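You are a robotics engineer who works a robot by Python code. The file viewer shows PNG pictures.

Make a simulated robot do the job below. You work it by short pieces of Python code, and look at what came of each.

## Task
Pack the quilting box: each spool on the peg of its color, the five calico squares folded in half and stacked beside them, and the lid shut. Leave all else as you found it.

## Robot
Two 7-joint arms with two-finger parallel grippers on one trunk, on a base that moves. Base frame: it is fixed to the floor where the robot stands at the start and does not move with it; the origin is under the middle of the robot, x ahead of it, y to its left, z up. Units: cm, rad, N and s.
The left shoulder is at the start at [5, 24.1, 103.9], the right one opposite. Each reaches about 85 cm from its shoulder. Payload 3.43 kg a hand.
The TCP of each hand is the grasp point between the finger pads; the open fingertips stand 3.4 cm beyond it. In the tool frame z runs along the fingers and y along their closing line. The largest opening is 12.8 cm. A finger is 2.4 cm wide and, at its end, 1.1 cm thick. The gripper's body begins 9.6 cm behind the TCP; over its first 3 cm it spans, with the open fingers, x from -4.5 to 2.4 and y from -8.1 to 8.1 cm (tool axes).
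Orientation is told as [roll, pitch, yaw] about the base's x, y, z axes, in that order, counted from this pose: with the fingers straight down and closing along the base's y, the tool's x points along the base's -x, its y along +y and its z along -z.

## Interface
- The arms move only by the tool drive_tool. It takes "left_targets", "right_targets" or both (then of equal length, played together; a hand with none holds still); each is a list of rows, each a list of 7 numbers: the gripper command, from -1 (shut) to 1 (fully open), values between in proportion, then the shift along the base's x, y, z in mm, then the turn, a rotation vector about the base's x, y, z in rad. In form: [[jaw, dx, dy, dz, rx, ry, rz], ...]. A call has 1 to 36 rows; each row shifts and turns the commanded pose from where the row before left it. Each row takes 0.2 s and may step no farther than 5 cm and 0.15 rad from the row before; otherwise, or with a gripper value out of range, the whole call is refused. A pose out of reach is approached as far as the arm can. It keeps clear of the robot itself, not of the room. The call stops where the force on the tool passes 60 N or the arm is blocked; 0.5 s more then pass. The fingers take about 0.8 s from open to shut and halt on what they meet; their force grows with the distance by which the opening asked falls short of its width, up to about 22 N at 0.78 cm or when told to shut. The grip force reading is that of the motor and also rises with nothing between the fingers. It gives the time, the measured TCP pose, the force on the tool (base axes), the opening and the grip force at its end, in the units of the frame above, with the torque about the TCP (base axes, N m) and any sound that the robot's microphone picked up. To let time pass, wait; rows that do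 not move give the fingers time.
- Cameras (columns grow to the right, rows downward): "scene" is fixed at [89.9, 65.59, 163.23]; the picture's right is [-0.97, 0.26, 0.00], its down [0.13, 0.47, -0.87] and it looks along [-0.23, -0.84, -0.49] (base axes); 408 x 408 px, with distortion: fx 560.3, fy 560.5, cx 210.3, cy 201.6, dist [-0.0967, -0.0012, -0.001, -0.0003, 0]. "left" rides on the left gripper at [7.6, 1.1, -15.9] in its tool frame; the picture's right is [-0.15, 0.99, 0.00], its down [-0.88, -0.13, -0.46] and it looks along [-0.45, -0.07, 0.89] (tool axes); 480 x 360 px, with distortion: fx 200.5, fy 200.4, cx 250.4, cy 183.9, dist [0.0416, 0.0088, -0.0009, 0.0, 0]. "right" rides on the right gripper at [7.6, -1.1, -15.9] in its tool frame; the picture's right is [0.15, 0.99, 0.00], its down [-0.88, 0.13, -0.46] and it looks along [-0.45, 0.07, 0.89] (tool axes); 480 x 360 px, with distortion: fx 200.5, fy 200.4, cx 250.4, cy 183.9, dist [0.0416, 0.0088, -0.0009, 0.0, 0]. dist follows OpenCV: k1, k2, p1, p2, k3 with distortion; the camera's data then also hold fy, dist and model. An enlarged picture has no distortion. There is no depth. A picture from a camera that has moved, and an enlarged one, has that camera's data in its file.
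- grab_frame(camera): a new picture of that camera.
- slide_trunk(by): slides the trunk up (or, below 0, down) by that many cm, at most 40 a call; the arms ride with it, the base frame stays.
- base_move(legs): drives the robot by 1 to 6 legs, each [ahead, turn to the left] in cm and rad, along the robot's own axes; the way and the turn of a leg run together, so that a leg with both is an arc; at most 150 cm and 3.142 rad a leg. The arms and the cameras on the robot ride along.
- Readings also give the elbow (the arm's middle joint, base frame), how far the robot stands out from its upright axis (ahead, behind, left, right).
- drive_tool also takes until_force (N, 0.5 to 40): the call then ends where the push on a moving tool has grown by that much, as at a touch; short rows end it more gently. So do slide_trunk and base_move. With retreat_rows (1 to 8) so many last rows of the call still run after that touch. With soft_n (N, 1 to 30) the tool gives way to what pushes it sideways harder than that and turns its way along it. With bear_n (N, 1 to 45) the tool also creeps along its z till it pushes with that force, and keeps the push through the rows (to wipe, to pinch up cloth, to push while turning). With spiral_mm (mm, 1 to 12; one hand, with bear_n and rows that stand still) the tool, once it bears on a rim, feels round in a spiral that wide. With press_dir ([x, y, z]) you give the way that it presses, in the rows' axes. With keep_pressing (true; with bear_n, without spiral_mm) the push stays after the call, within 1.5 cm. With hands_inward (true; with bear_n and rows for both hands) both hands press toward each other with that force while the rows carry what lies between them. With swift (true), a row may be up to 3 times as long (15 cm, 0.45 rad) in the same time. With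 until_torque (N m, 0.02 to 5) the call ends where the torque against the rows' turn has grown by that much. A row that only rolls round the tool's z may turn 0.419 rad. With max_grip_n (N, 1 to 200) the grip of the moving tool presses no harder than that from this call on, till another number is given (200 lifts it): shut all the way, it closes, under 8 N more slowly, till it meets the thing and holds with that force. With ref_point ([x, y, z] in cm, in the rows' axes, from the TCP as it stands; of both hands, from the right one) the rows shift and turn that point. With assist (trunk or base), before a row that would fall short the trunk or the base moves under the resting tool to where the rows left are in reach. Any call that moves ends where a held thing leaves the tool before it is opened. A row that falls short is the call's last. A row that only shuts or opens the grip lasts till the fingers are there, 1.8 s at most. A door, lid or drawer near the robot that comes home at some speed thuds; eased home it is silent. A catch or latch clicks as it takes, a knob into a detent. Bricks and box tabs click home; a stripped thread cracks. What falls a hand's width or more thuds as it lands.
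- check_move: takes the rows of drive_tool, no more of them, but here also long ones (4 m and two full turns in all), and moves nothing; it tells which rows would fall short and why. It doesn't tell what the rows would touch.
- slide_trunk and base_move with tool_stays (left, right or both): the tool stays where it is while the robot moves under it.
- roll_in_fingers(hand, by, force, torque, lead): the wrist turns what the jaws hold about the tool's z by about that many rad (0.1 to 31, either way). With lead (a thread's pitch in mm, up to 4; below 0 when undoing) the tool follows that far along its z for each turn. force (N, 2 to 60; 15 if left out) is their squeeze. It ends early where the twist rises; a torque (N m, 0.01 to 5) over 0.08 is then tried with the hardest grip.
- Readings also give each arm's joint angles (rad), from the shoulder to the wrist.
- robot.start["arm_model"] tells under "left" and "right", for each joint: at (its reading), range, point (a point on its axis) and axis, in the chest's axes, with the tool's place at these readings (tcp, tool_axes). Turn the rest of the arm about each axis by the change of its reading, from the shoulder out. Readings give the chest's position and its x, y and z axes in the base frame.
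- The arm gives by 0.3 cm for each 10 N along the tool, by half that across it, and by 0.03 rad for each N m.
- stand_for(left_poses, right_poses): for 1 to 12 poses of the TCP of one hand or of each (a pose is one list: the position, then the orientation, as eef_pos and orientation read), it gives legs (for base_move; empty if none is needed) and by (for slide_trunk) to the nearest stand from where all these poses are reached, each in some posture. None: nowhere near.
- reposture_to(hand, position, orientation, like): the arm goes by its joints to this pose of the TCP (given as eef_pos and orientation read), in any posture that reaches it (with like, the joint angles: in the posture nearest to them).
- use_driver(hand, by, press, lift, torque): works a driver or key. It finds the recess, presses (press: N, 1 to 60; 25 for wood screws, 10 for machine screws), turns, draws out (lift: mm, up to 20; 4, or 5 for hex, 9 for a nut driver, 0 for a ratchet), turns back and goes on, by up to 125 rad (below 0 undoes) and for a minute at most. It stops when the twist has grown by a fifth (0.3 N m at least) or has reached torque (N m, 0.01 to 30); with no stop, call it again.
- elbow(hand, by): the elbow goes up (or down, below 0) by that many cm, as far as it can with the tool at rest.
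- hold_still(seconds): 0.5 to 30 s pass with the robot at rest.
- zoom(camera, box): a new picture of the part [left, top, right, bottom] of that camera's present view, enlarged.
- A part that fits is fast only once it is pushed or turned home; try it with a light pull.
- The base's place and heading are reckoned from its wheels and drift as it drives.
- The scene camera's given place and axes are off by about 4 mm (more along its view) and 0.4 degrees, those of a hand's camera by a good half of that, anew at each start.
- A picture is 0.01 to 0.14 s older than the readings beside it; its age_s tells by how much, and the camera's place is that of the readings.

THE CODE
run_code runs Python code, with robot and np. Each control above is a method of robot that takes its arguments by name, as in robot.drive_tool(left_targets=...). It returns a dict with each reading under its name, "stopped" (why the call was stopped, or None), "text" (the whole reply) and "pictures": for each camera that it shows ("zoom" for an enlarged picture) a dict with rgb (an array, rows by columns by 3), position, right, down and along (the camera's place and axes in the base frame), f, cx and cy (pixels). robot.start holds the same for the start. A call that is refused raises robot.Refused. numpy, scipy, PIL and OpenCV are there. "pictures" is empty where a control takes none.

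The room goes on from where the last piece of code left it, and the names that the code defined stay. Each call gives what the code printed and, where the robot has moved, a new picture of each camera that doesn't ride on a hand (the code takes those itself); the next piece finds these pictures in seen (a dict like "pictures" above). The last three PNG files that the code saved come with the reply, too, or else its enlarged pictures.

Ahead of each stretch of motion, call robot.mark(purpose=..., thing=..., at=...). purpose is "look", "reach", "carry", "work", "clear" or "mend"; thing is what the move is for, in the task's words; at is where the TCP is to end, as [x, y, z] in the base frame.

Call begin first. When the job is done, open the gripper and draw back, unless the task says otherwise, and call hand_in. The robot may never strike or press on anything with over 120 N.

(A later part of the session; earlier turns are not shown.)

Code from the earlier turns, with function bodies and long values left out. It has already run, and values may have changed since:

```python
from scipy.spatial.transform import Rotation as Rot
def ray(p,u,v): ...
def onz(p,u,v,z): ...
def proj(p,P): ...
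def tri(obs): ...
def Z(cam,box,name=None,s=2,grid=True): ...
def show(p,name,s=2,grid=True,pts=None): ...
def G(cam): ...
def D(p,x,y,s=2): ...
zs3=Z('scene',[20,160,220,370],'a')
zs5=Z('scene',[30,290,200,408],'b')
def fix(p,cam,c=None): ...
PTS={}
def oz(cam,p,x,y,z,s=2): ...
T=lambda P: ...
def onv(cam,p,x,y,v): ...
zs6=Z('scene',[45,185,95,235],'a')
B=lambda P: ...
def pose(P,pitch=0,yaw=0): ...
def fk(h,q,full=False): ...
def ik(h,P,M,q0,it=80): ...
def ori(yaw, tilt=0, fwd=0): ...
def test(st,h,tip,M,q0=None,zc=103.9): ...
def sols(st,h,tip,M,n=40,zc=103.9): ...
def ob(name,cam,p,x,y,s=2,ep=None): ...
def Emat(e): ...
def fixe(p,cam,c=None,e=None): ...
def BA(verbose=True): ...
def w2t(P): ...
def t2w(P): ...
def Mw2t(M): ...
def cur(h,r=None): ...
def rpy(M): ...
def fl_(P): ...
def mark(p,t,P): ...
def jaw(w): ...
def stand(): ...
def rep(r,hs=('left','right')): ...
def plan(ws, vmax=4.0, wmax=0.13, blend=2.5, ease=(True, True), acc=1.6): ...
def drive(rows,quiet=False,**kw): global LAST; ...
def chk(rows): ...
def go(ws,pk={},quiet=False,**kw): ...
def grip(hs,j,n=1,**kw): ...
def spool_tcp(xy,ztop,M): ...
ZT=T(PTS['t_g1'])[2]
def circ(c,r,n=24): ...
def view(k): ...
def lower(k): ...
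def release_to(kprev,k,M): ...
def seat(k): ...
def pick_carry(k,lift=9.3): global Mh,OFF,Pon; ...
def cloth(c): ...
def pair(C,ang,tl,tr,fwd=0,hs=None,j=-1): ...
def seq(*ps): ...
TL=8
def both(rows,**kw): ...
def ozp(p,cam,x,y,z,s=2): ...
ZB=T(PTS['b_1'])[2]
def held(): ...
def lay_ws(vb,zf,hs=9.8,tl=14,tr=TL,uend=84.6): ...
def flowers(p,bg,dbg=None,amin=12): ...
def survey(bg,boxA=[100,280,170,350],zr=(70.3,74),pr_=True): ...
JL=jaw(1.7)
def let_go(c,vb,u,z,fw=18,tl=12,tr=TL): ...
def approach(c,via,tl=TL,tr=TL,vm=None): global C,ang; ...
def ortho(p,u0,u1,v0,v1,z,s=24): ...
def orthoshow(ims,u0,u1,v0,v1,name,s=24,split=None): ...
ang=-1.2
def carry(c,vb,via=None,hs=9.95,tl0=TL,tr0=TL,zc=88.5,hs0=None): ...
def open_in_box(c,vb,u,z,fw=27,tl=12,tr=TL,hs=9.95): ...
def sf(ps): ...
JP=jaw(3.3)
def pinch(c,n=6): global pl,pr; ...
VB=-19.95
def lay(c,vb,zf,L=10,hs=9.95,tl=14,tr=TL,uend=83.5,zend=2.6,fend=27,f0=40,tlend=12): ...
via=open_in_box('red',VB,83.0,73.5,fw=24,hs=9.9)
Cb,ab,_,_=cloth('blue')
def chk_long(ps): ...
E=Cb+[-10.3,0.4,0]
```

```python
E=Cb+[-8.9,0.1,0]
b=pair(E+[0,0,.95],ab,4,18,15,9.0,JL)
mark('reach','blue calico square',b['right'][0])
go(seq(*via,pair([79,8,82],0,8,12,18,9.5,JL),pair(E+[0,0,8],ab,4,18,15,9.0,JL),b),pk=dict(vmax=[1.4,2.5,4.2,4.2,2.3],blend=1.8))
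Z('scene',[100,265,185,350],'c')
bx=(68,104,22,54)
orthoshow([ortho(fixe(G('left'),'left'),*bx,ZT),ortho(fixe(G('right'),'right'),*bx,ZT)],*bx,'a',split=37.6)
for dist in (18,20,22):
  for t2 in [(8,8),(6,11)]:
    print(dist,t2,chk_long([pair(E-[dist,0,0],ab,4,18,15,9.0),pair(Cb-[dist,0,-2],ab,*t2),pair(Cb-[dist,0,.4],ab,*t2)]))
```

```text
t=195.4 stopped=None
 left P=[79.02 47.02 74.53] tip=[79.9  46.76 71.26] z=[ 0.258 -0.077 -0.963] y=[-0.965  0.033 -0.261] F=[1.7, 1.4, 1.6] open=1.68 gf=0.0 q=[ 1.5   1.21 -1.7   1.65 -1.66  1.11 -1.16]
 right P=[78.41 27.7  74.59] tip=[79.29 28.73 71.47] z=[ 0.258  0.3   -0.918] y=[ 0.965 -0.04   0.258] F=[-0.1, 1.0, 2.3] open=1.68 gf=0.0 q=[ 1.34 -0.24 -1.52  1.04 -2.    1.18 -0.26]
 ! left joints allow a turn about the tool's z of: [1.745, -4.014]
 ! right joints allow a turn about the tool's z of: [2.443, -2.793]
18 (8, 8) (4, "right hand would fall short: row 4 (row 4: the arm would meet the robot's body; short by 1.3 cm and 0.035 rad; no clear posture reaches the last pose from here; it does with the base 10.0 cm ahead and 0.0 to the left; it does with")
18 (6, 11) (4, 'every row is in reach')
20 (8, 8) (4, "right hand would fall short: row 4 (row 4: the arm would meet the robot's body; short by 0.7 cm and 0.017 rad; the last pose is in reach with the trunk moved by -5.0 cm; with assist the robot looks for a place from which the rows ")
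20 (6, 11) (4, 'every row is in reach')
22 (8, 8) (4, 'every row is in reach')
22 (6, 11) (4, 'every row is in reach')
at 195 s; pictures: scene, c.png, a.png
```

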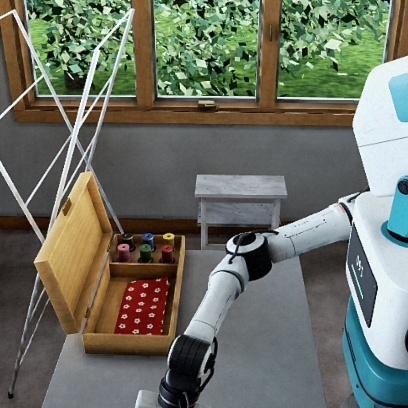

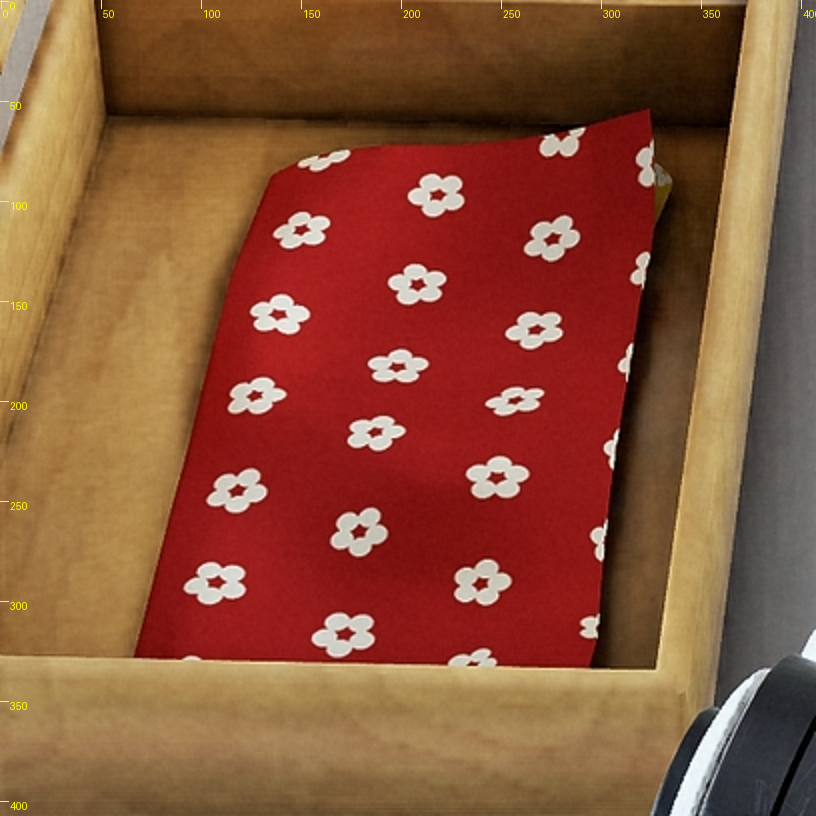

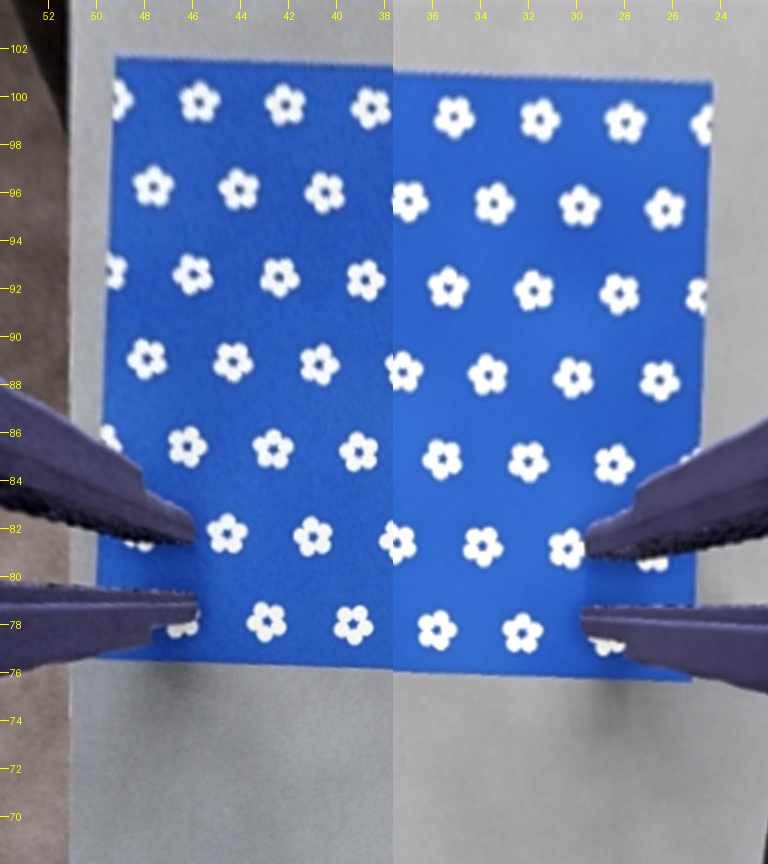

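```python
dist=22
d=w2t([0,0,0])-w2t([1,0,0])
st_=[6,14,20,24,24,24,24,24,24,18,12,6];assert sum(st_)==220
mark('work','blue calico square',cur('right')[0]-[dist,0,.6])
both([[JL,0,0,-4,0,0,0]]+[[JL,0,0,0,0,0,0]]*4+[[JL,float(d[0]*s),float(d[1]*s),0,0,0,0] for s in st_],bear_n=5,press_dir=[0,0,-1])
bx=(48,84,22,54)
orthoshow([ortho(fixe(G('left'),'left'),*bx,ZT),ortho(fixe(G('right'),'right'),*bx,ZT)],*bx,'a',split=37.6)
```

```text
t=199.2 stopped=None
 left P=[57.24 46.9  73.94] tip=[58.14 46.64 70.67] z=[ 0.267 -0.077 -0.961] y=[-0.962  0.035 -0.27 ] F=[5.0, 2.0, 6.5] open=1.59 gf=0.0 q=[ 1.35  1.88 -1.71  2.39 -1.87  1.01 -1.05]
 right P=[56.46 27.65 74.05] tip=[57.35 28.68 70.93] z=[ 0.263  0.302 -0.916] y=[ 0.964 -0.042  0.263] F=[3.1, -0.1, 4.7] open=1.62 gf=0.1 q=[ 1.28 -0.24 -1.67  1.75 -2.23  1.43  0.46]
 ! left joints allow a turn about the tool's z of: [1.92, -4.014]
 ! right joints allow a turn about the tool's z of: [1.396, -1.92]
at 199 s; pictures: scene, a.png
```

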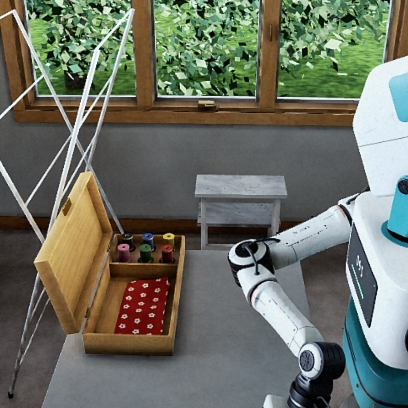

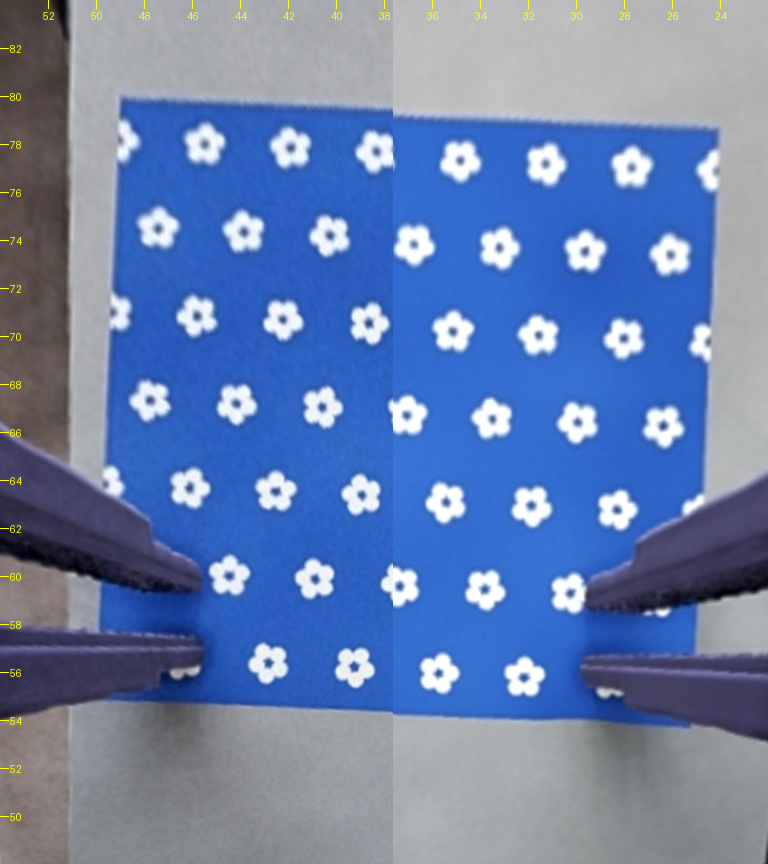

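```python
C=np.array([66.72,37.2,ZT]);ang=-2.7;JP=jaw(3.3)
c0,_=held()
b=pair(C+[0,0,.55],ang,7,9.5,j=JP)
mark('reach','blue calico square',b['right'][0])
go(seq(pair([c0[0]+.5,c0[1],73.3],ab,4,18,14,9.0,JL),pair(C+[-.5,0,3.2],ang,7,9.5,j=JP),b),pk=dict(vmax=[1.5,2.2,1.5],blend=1.5,wmax=.09))
bx=(50,82,22,54)
pinch('blue')
```

```text
t=201.7 stopped=None
 left P=[67.02 47.53 73.97] tip=[66.96 47.11 70.6 ] z=[-0.018 -0.123 -0.992] y=[-0.999  0.047  0.012] F=[-0.5, 2.3, 0.7] open=3.27 gf=0.0 q=[ 1.35  1.4  -1.54  1.84 -1.54  1.37 -1.19]
 right P=[66.14 26.72 74.01] tip=[66.15 27.28 70.66] z=[ 0.003  0.163 -0.987] y=[ 0.999 -0.047 -0.005] F=[-0.1, 1.1, 2.0] open=3.27 gf=0.0 q=[ 1.31 -0.26 -1.5   1.22 -1.85  1.45 -0.05]
 ! left joints allow a turn about the tool's z of: [1.745, -4.189]
 ! right joints allow a turn about the tool's z of: [1.92, -2.967]
t=204.6 stopped=None
 left P=[67.06 47.44 73.62] tip=[67.01 47.04 70.24] z=[-0.015 -0.118 -0.993] y=[-0.999  0.046  0.01 ] F=[0.0, 1.4, 6.1] open=0.18 gf=21.8 q=[ 1.34  1.39 -1.54  1.84 -1.55  1.36 -1.18]
 right P=[66.19 26.78 73.66] tip=[66.21 27.34 70.31] z=[ 0.008  0.165 -0.986] y=[ 0.999 -0.046  0.   ] F=[-0.7, 0.6, 4.9] open=0.18 gf=22.1 q=[ 1.3  -0.26 -1.51  1.22 -1.85  1.44 -0.05]
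 ! left joints allow a turn about the tool's z of: [1.745, -4.189]
 ! right joints allow a turn about the tool's z of: [1.92, -2.967]
at 205 s; pictures: scene, b.png, c.png, a.png
```

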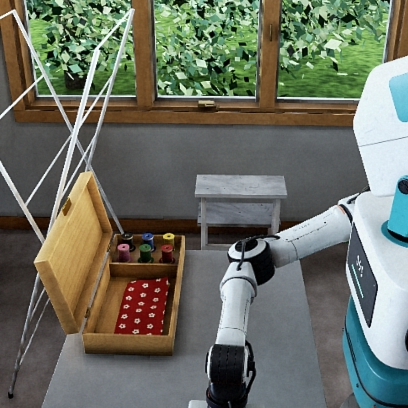

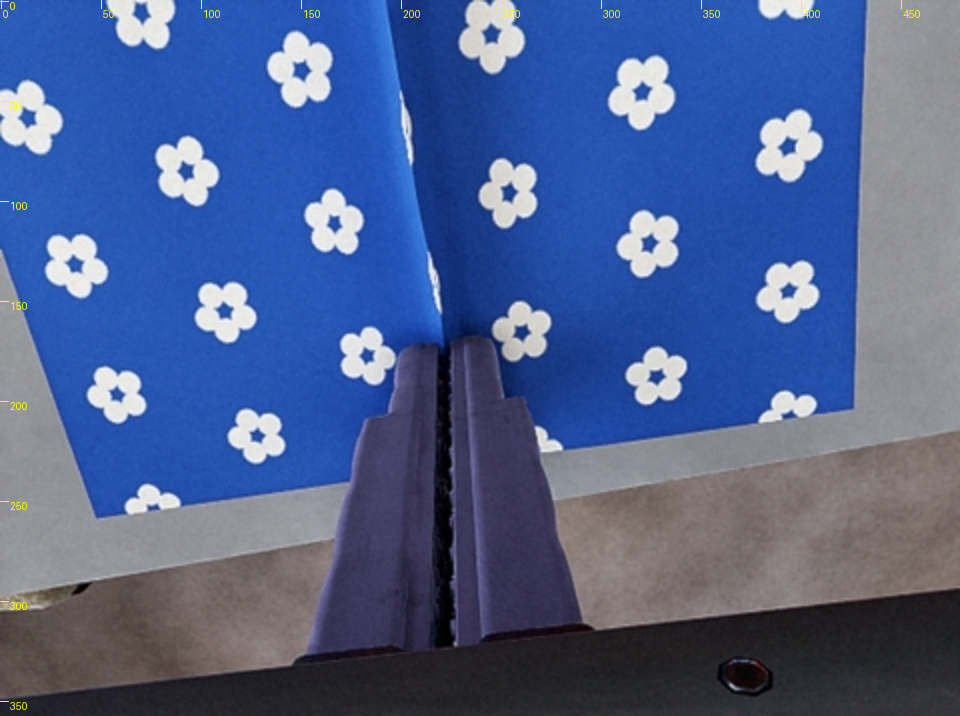

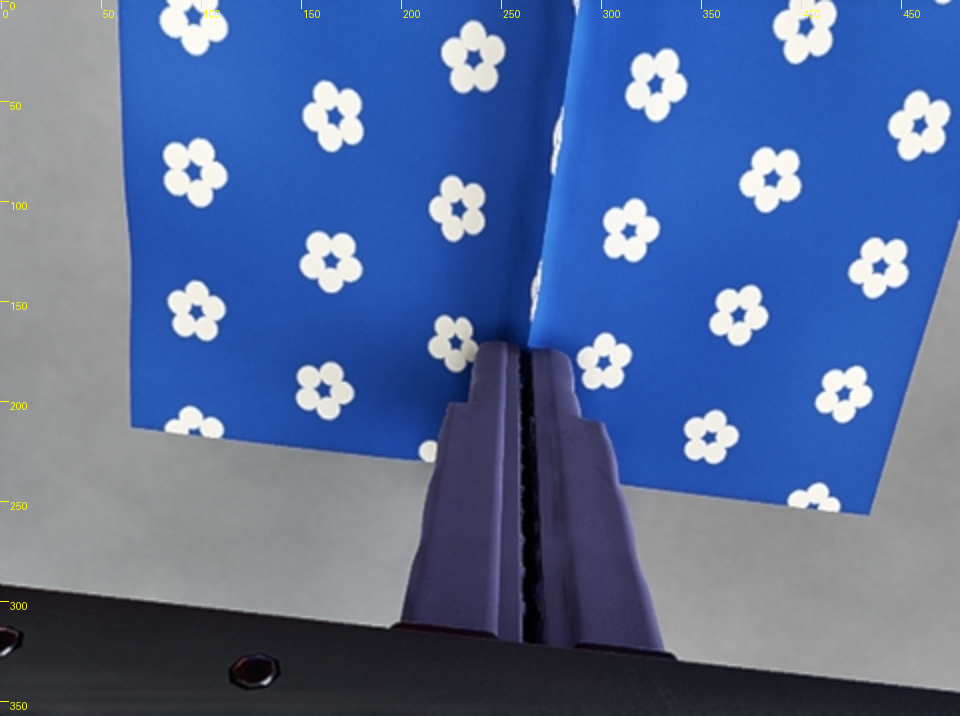

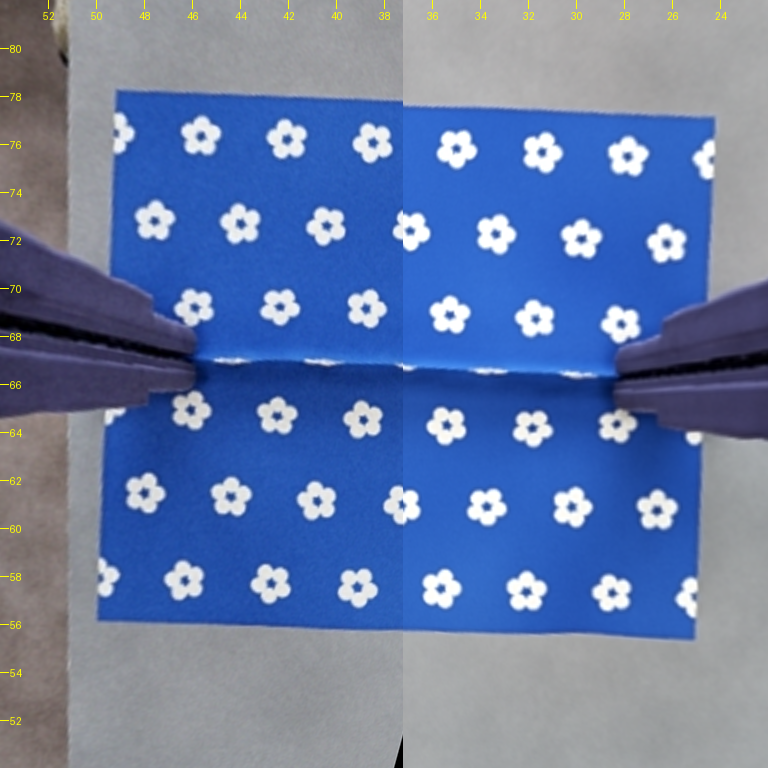

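```python
VB=-20.2
carry('blue',VB,via=[pair([70,28,90],ang/2,10,10,8,9.92),pair([84,-7,90.5],0,13,TL,28,9.92)],hs=9.92,zc=89.5,tl0=7,tr0=10)
```

```text
t=211.0 stopped=None
 left P=[90.87 -9.41 92.05] tip=[ 92.93 -10.23  89.47] z=[ 0.606 -0.241 -0.758] y=[-0.781  0.001 -0.624] F=[-0.6, 4.7, -1.3] open=0.18 gf=22.0 q=[ 1.68 -0.22 -1.52  0.92 -2.02  1.16 -0.42]
 right P=[ 90.87 -30.58  92.01] tip=[ 92.97 -30.12  89.38] z=[ 0.619  0.137 -0.774] y=[ 0.781 -0.001  0.624] F=[1.1, 3.1, 0.1] open=0.18 gf=22.1 q=[ 1.4   1.08 -1.13  1.52 -1.8   1.18 -1.21]
 ! left joints allow a turn about the tool's z of: [2.618, -3.491]
 ! right joints allow a turn about the tool's z of: [4.189, -1.745]
at 211 s; pictures: scene, a.png, b.png, c.png
```

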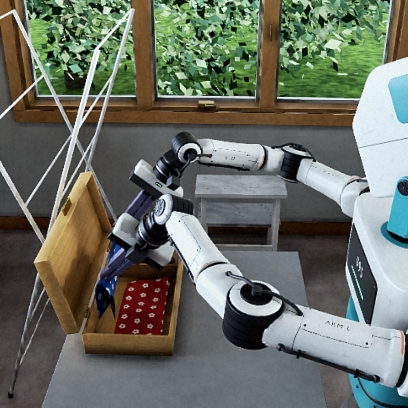

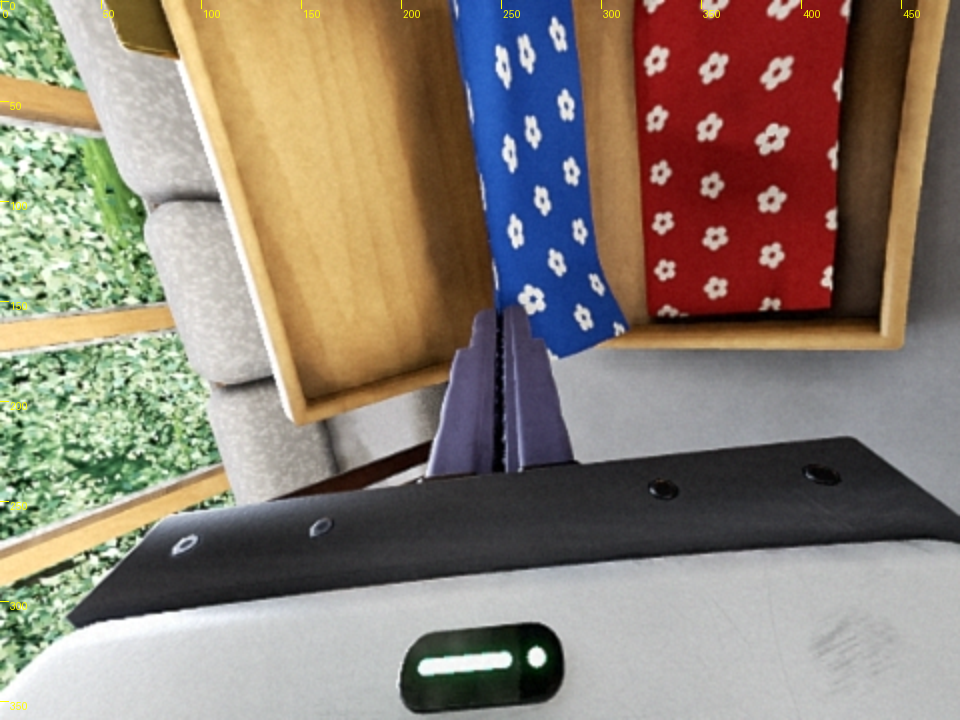

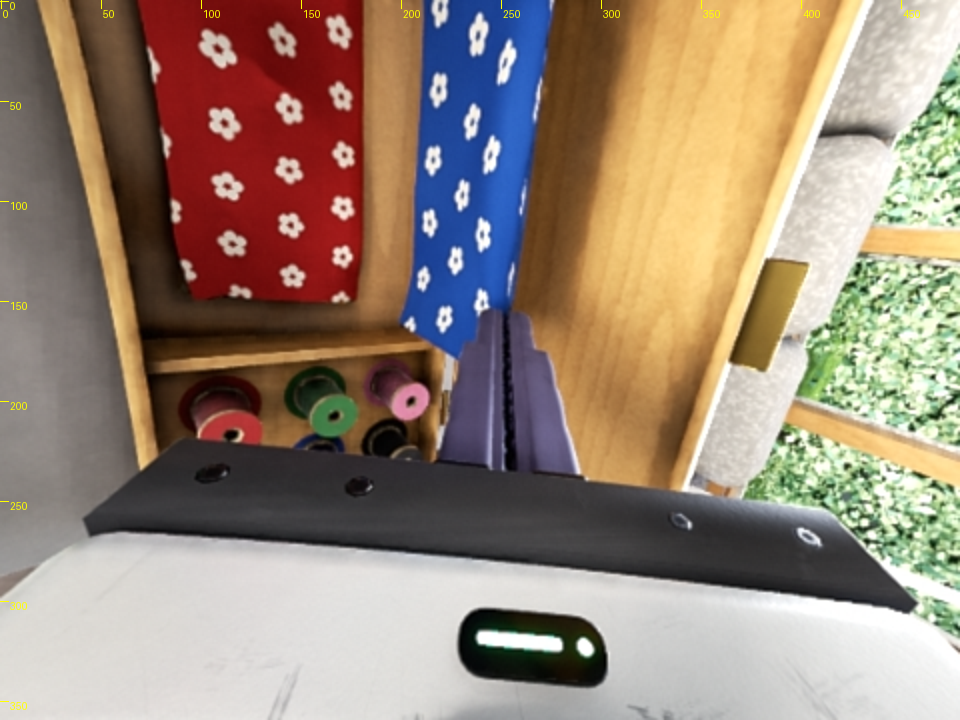

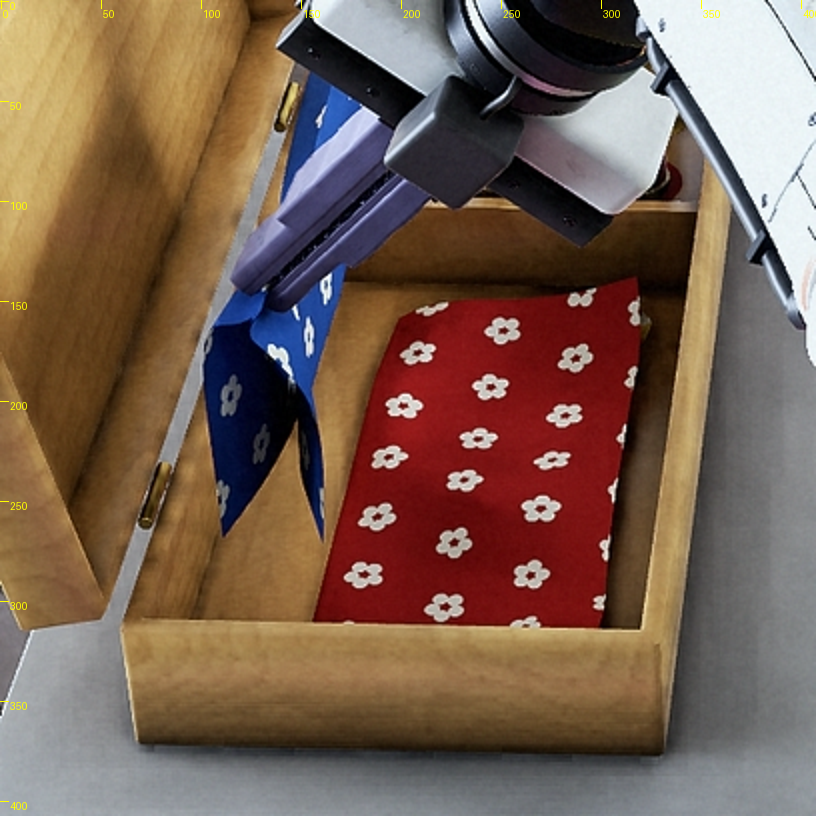

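```python
zf=71.0;hs=9.92
ws=seq(pair([94.5,VB,zf+13.8],0,14,TL,40,hs),pair([96.7,VB,zf+10.7],0,14,TL,41,hs),pair([92.6,VB,zf+9.9],0,14,TL,38,hs),pair([88.6,VB,zf+8.3],0,14,TL,35,hs),pair([85.2,VB,zf+5.6],0,14,TL,30,hs),pair([82.9,VB,zf+2.9],0,12,TL,24,hs))
mark('work','blue calico square',ws['right'][-1][0])
go(ws,pk=dict(vmax=[1.8,1.3,1.4,1.4,1.4,1.2],blend=1.2,acc=2))
survey('blue',zr=(70.3,74))
```

```text
t=215.5 stopped=None
 left P=[81.54 -9.61 77.13] tip=[ 82.91 -10.33  74.1 ] z=[ 0.404 -0.209 -0.891] y=[-0.91   0.004 -0.414] F=[2.0, 2.0, 1.4] open=0.18 gf=21.8 q=[ 1.46 -0.18 -1.63  1.14 -2.02  1.19 -0.21]
 right P=[ 81.52 -30.59  77.12] tip=[ 82.89 -30.12  74.04] z=[ 0.403  0.138 -0.905] y=[ 0.914 -0.003  0.406] F=[2.0, 0.5, 1.4] open=0.18 gf=22.2 q=[ 1.13  1.23 -1.2   1.71 -1.78  1.11 -1.12]
 ! left joints allow a turn about the tool's z of: [2.793, -3.491]
 ! right joints allow a turn about the tool's z of: [4.189, -1.745]
(84.5 -18.4 72.70) (84.7 -15.0 72.90)
(88.0 -30.9 71.80) (87.8 -23.7 71.50) (87.8 -20.1 71.70) (87.7 -16.6 71.60) (87.6 -13.2 71.40)
(91.3 -18.3 71.30) (91.1 -14.7 71.20)
(91.5 -29.0 71.40) (91.4 -25.4 71.30) (91.4 -21.9 71.20)
at 216 s; pictures: scene, a.png, b.png, c.png
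```

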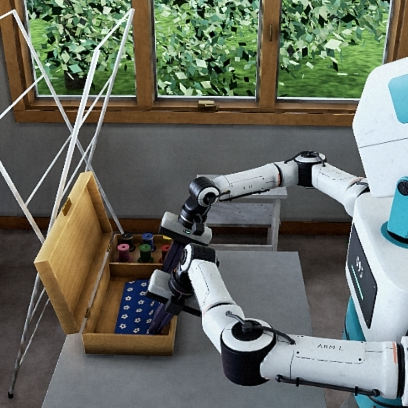

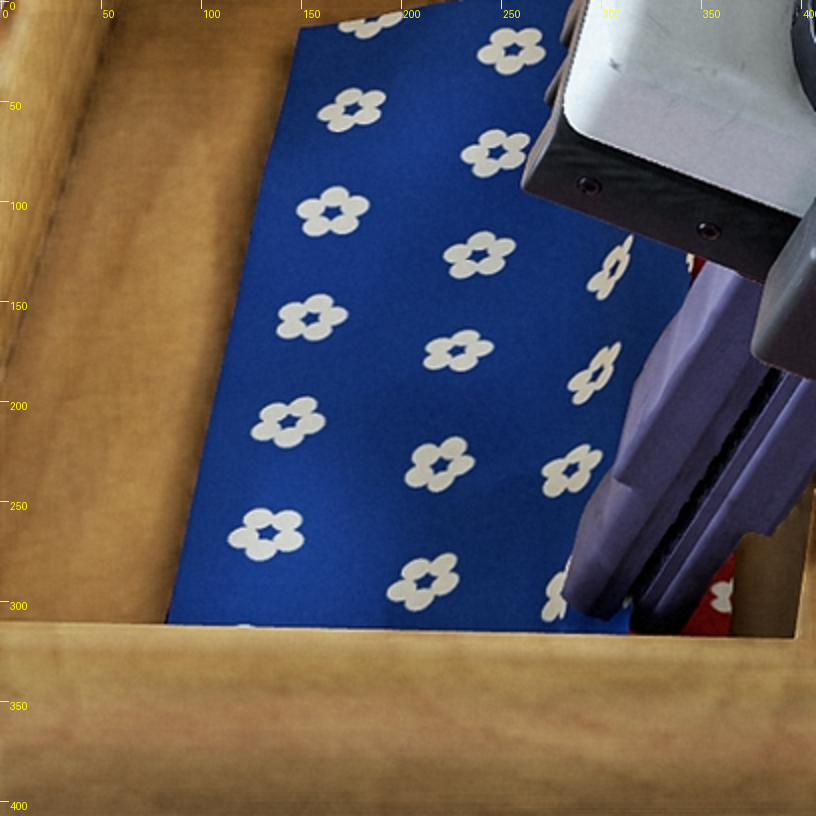

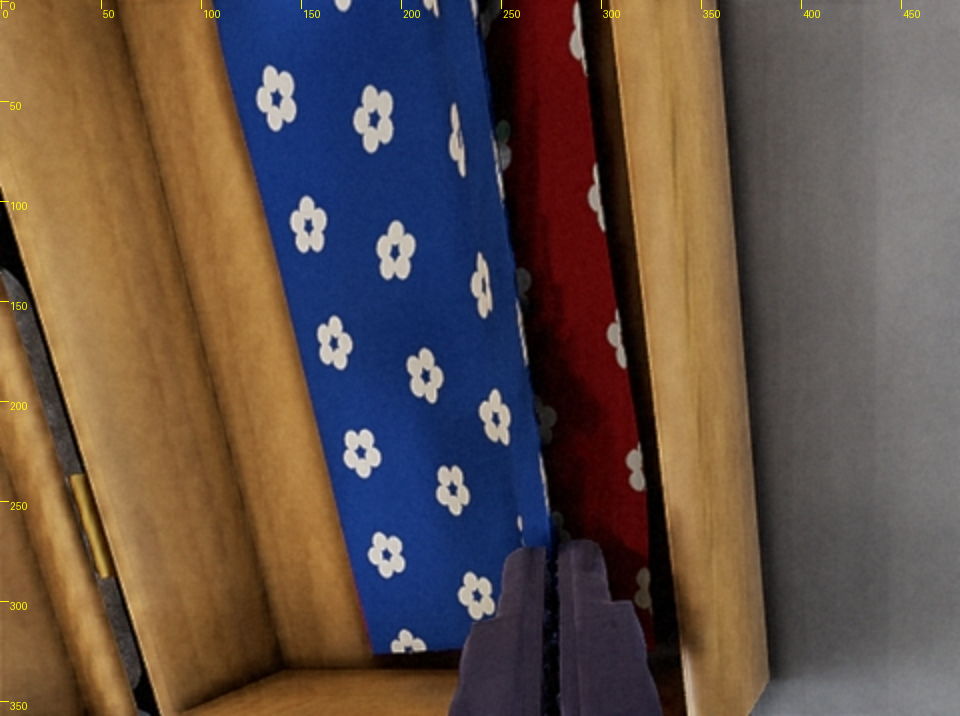

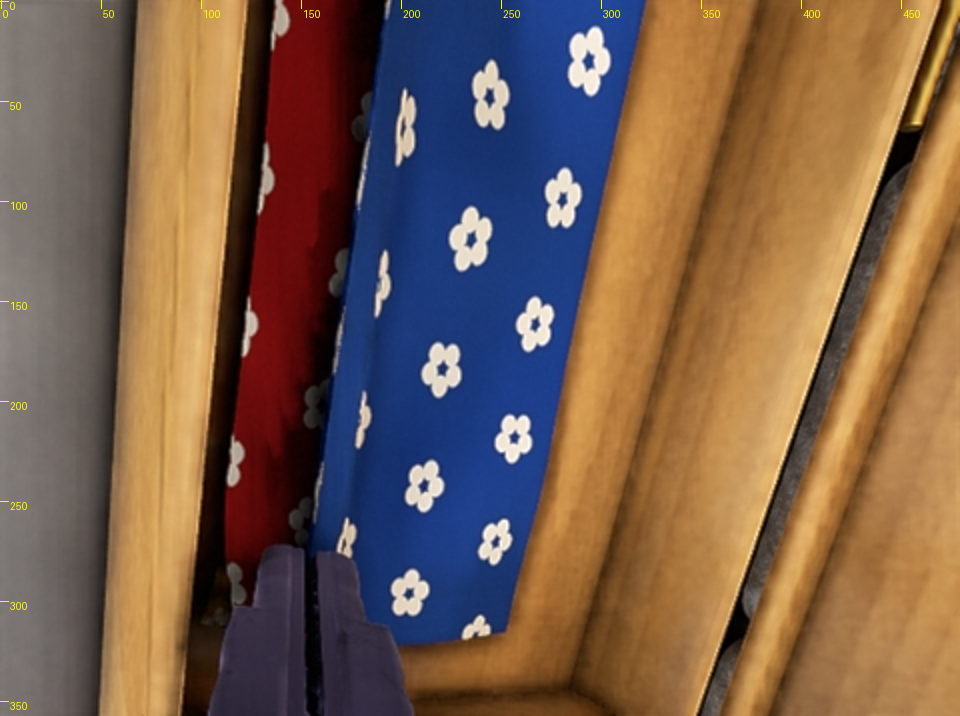

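```python
via=open_in_box('blue',VB,82.9,73.9,fw=24,hs=9.92)
vL=T(oz('scene',zs5,258,428,ZB))[1];vR=T(PTS['b_1'])[1];print('v',vL,vR,T(PTS['b_2']),T(oz('scene',zs5,258,428,ZB)))
LL=[onv('scene',zs3,*xy,vL) for xy in [(255,663),(203,672),(135,386),(80,394)]];print(LL)
LR=[onv('scene',zs3,*xy,vR) for xy in [(386,276),(304,44)]];print(LR)
dl=(LL[2]-LL[0]+LR[1]-LR[0])/2;dl[1]=0;dl/=np.linalg.norm(dl);print('open angle',np.degrees(np.arctan2(dl[2],-dl[0])))
def onplane(cam,p,x,y,P0,n):
    o,d=ray(fixe(p,cam),x/2-.5,y/2-.5);o=T(o);d=T(d);return o+d*((P0-o)@n)/(d@n)
F0=(LL[2]+LR[1])/2
r1=onplane('scene',zs6,344,498,F0,dl);r2=onplane('scene',zs6,437,312,F0,dl);r3=onplane('scene',zs6,311,503,F0,dl);print('roots',r1,r2,r3)
print('tip',onv('scene',zs6,284,388,r1[1]),onv('scene',zs6,388,203,r2[1]))
zh=Z('scene',[80,285,125,335],'a');zt=Z('scene',[45,185,95,235],'b')
```

```text
v -6.158300168960631 -48.97132864715783 [ 98.696 -48.993  76.039] [98.681 -6.158 76.05 ]
[array([99.242, -6.158, 76.641]), array([102.428,  -6.158,  75.854]), array([103.61 ,  -6.158,  96.318]), array([106.73 ,  -6.158,  95.719])]
[array([ 99.339, -48.971,  76.899]), array([103.652, -48.971,  96.479])]
open angle 102.47114175987102
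roots [104.543 -24.938  96.197] [104.579 -30.652  96.189] [105.06  -24.97   96.082]
tip [105.203 -24.938  98.061] [105.108 -30.652  98.087]
at 217 s; pictures: scene, a.png, b.png
```

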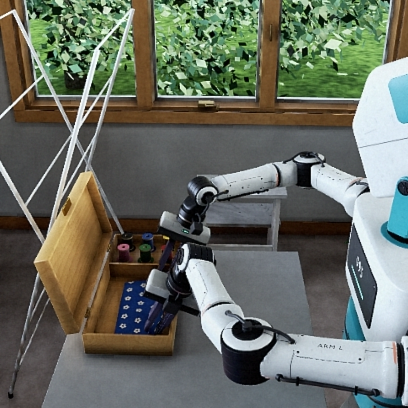

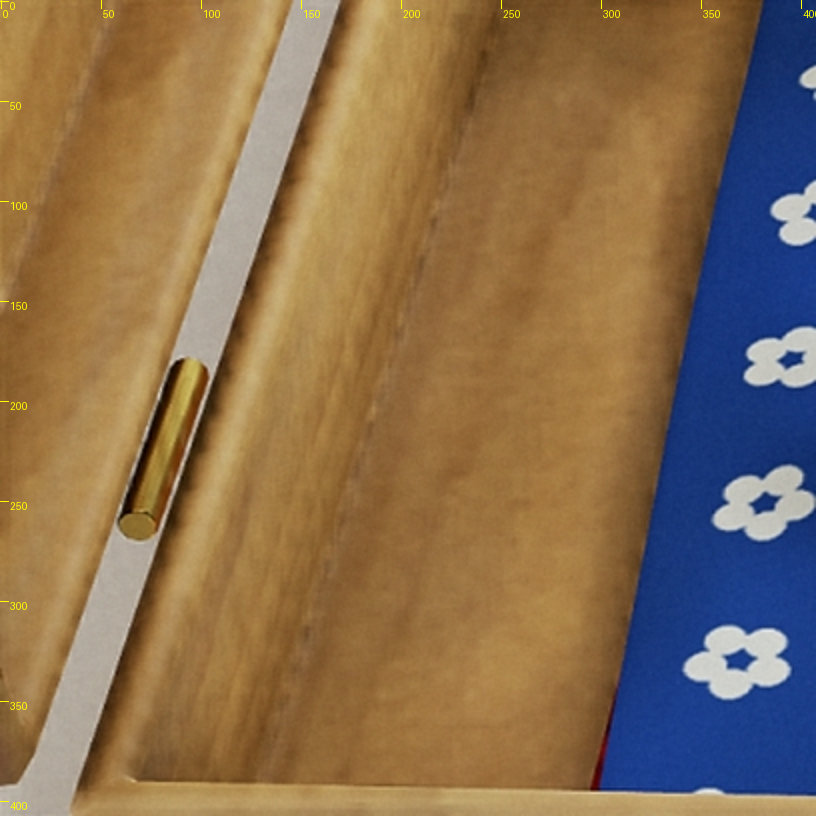

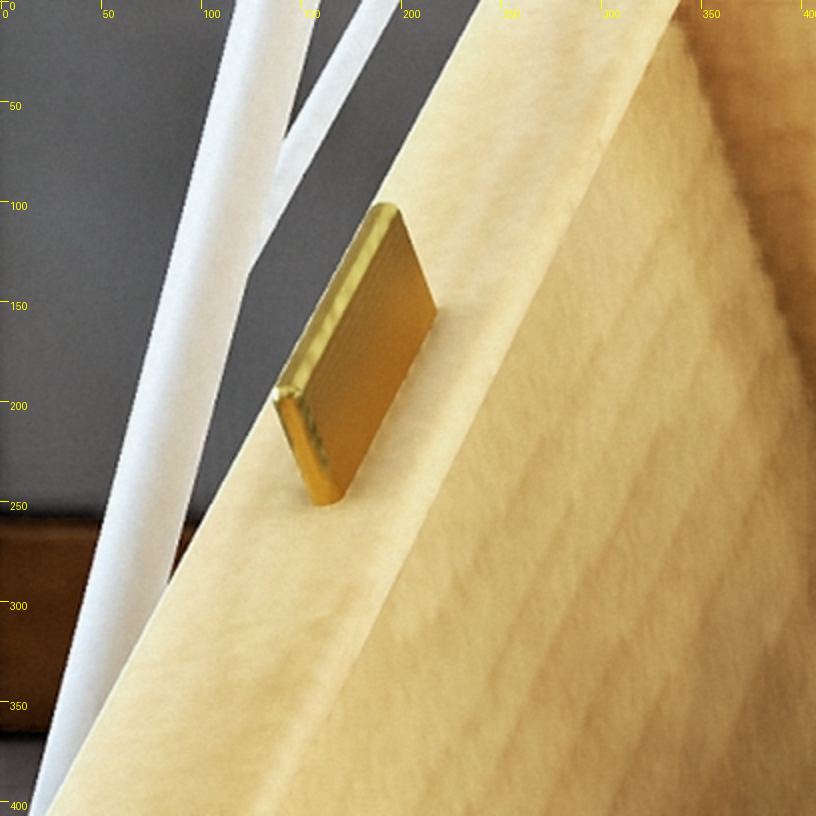

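```python
TABV=-27.7
Gp=np.array([104.8,TABV,96.15])+1.6*dl
def tabM(f): return ori(-180,0,f)
def tabP(G_,f,e=.5): return G_+(e-3.4)*tabM(f)[:,2]
JT=jaw(8.0)
Ppre=tabP(Gp,48)-6*tabM(48)[:,2]
lf=lambda C_,t,f,j:pair(C_,0,t,t,f,0,j)['left']
Mm=ori(-135,-3,36)
w3={'left':lf([76,4,88],10,16,1),'right':(np.array([87,-29,96])-3.4*Mm[:,2],Mm,JT)}
w4={'left':lf([66,20,92],8,10,1),'right':(Ppre,tabM(48),JT)}
mark('reach','lid',tabP(Gp,48))
go(seq(*via,w3,w4),pk=dict(vmax=[1.4,2.5,3.6,3.2],blend=1.8,acc=2))
pr=G('right');show(fixe(pr,'right'),'a',pts=[B(Gp+[0,s,0]) for s in(-3,3)])
zt2=Z('right',[170,120,330,240]);show(fixe(zt2,'right'),'b',pts=[B(np.array([104.8,TABV+s,96.15])+k*dl) for s in(-3,3) for k in (0,2)])
Z('scene',[75,222,195,360],'c')
```

```text
t=221.6 stopped=None
 left P=[65.35 20.49 95.54] tip=[65.92 20.01 92.22] z=[ 0.169 -0.142 -0.975] y=[-0.985 -0.005 -0.17 ] F=[1.6, 0.5, 0.2] open=12.81 gf=0.1 q=[ 1.72  0.76 -1.2   2.13 -1.37  1.74 -0.17]
 right P=[ 98.56 -27.71 103.77] tip=[101.09 -27.73 101.5 ] z=[ 0.744 -0.005 -0.668] y=[-0.005 -1.     0.002] F=[1.5, 1.1, -0.3] open=8.01 gf=0.1 q=[ 1.56  0.76 -1.    1.26 -2.11  1.33  0.39]
 ! left joints allow a turn about the tool's z of: [2.793, -3.142]
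 ! right joints allow a turn about the tool's z of: [2.967, -3.491]
at 222 s; pictures: scene, a.png, b.png, c.png
```

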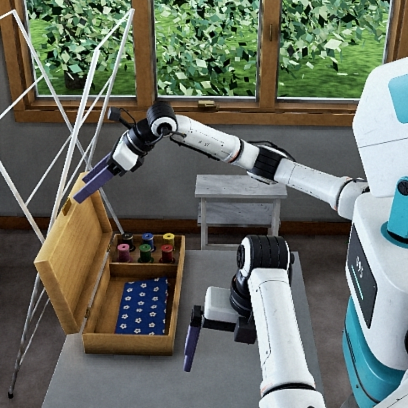

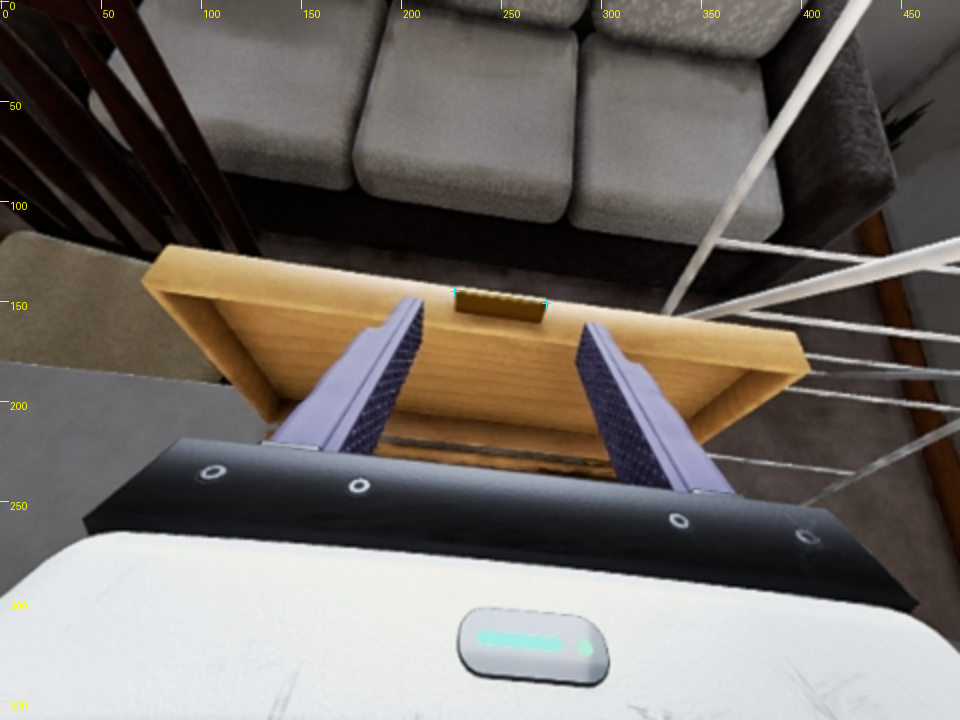

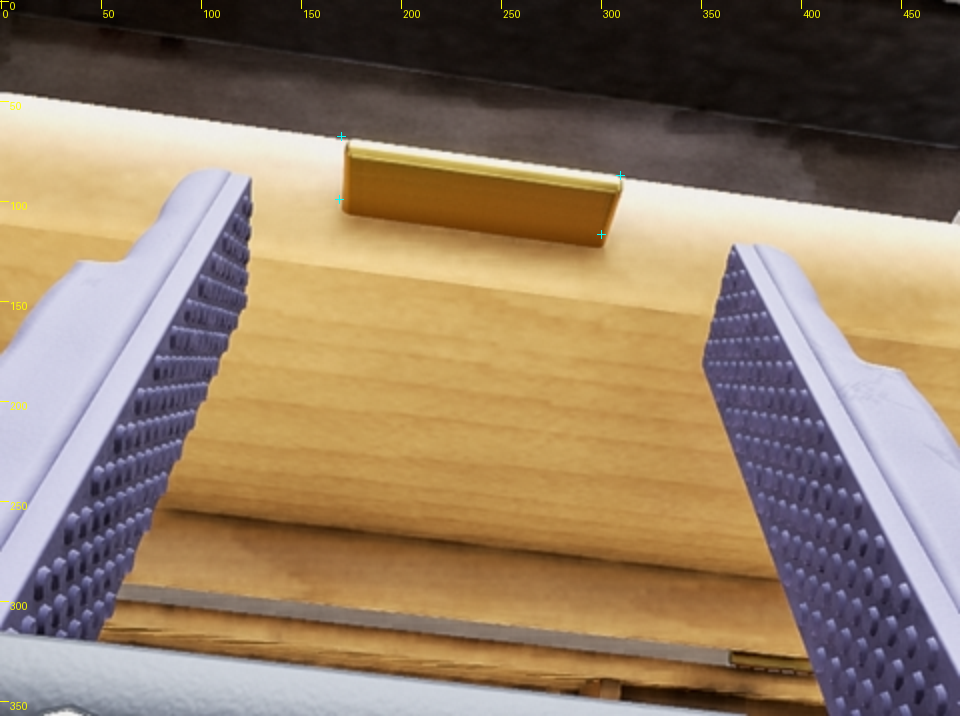

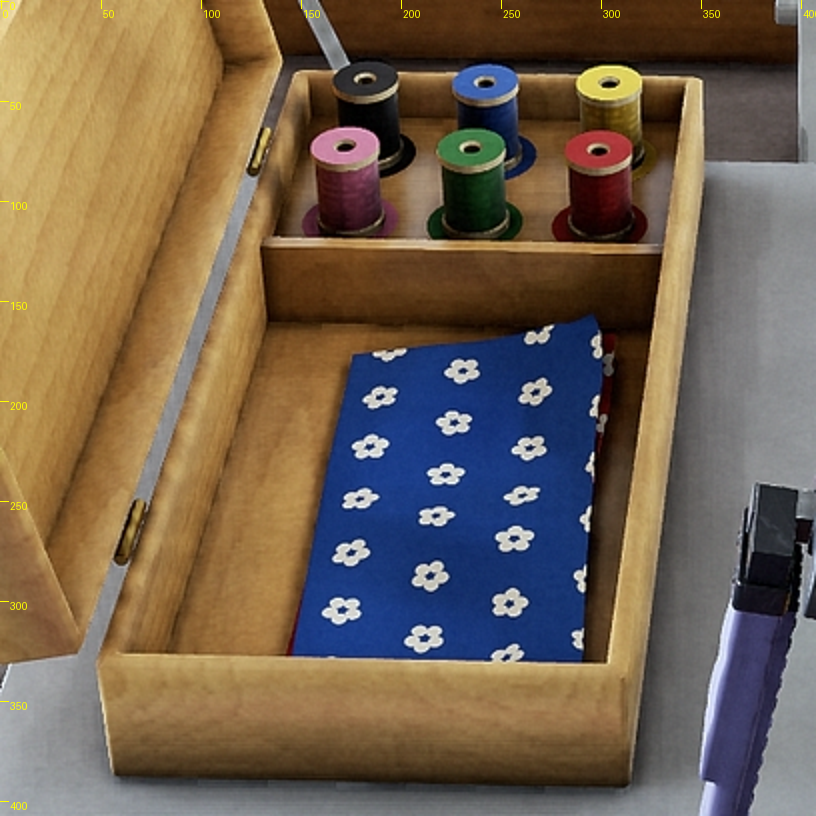

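```python
fs=fixe(zt,'scene');fr_=fixe(zt2,'right');Q={}
for n,a,b in [('rootL',(344,498),(343,211)),('rootR',(437,312),(603,247)),('tipL',(286,391),(348,147)),('tipR',(386,206),(621,185))]:
    X,e=tri([D(fs,*a),D(fr_,*b)]);Q[n]=T(X);print(n,Q[n],e)
for n,a,b in [('lidL',(135,386),(141,281)),('lidR',(304,44),(810,370))]:
    X,e=tri([D(fixe(zs3,'scene'),*a),D(fixe(pr,'right'),*b)]);print(n,T(X),e)
o,d=ray(fixe(zh,'scene'),137/2-.5,524/2-.5);o=T(o);d=T(d);print([(o+d*(z-o[2])/d[2]).round(2) for z in (75.9,76.1,76.3)])
nrm=np.array([dl[2],0,-dl[0]])
root=(Q['rootL']+Q['rootR'])/2+.25*nrm;tipc=(Q['tipL']+Q['tipR'])/2;print(root,tipc,np.linalg.norm(tipc-root))
HG=np.array([99.05,0,76.12]);TH0=np.radians(102.5)
def arc(P,th):  # point of the open lid, carried to lid angle th
    return Rot.from_euler('y',th-TH0).apply(np.array(P)-HG)+HG
print('closed lid corner',arc(LL[2],0),arc(LL[0],0),arc(LL[3],0),'tab',arc(root,0),arc(tipc,0))
```

```text
rootL [104.49  -24.826  96.254] [0.018 0.018]
rootR [104.575 -30.767  96.103] [0.046 0.046]
tipL [105.106 -24.853  98.031] [0.054 0.054]
tipR [105.136 -30.75   97.956] [0.048 0.048]
lidL [103.547  -6.093  96.345] [0.042 0.042]
lidR [103.709 -49.554  96.156] [0.107 0.107]
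[array([ 99.14, -12.15,  75.9 ]), array([ 99.06, -11.92,  76.1 ]), array([ 98.99, -11.68,  76.3 ])]
[104.777 -27.797  96.125] [105.121 -27.802  97.993] 1.900338473999794
closed lid corner [78.344 -6.158 76.201] [98.5   -6.158 76.195] [78.254 -6.158 79.376] tab [ 78.28  -27.797  77.381] [ 76.381 -27.802  77.313]
at 222 s; pictures: none, as the robot has not moved
```

```python
Gp=root+1.55*dl
mark('reach','lid',tabP(Gp,48))
go({'right':[(tabP(Gp,48),tabM(48),JT)]},pk=dict(vmax=1.5,acc=1.5))
grip(['right'],-1,max_grip_n=9)
Z('right',[170,100,330,220],'a');Z('scene',[45,180,105,240],'b')
```

```text
t=223.2 stopped=None
 right P=[102.96 -27.74  99.54] tip=[105.49 -27.76  97.27] z=[ 0.744 -0.005 -0.668] y=[-0.004 -1.     0.003] F=[0.2, 1.5, 0.7] open=8.01 gf=0.1 q=[ 1.52  0.66 -1.02  1.05 -2.14  1.19  0.31]
 ! right joints allow a turn about the tool's z of: [2.967, -3.316]
t=224.8 stopped=None
 right P=[102.97 -27.71  99.53] tip=[105.5  -27.7   97.26] z=[ 0.745  0.003 -0.667] y=[ 0.005 -1.     0.   ] F=[1.6, 2.7, -0.4] open=6.0 gf=7.8 q=[ 1.52  0.66 -1.02  1.05 -2.13  1.18  0.3 ]
 ! right joints allow a turn about the tool's z of: [2.967, -3.316]
at 225 s; pictures: scene, a.png, b.png
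```

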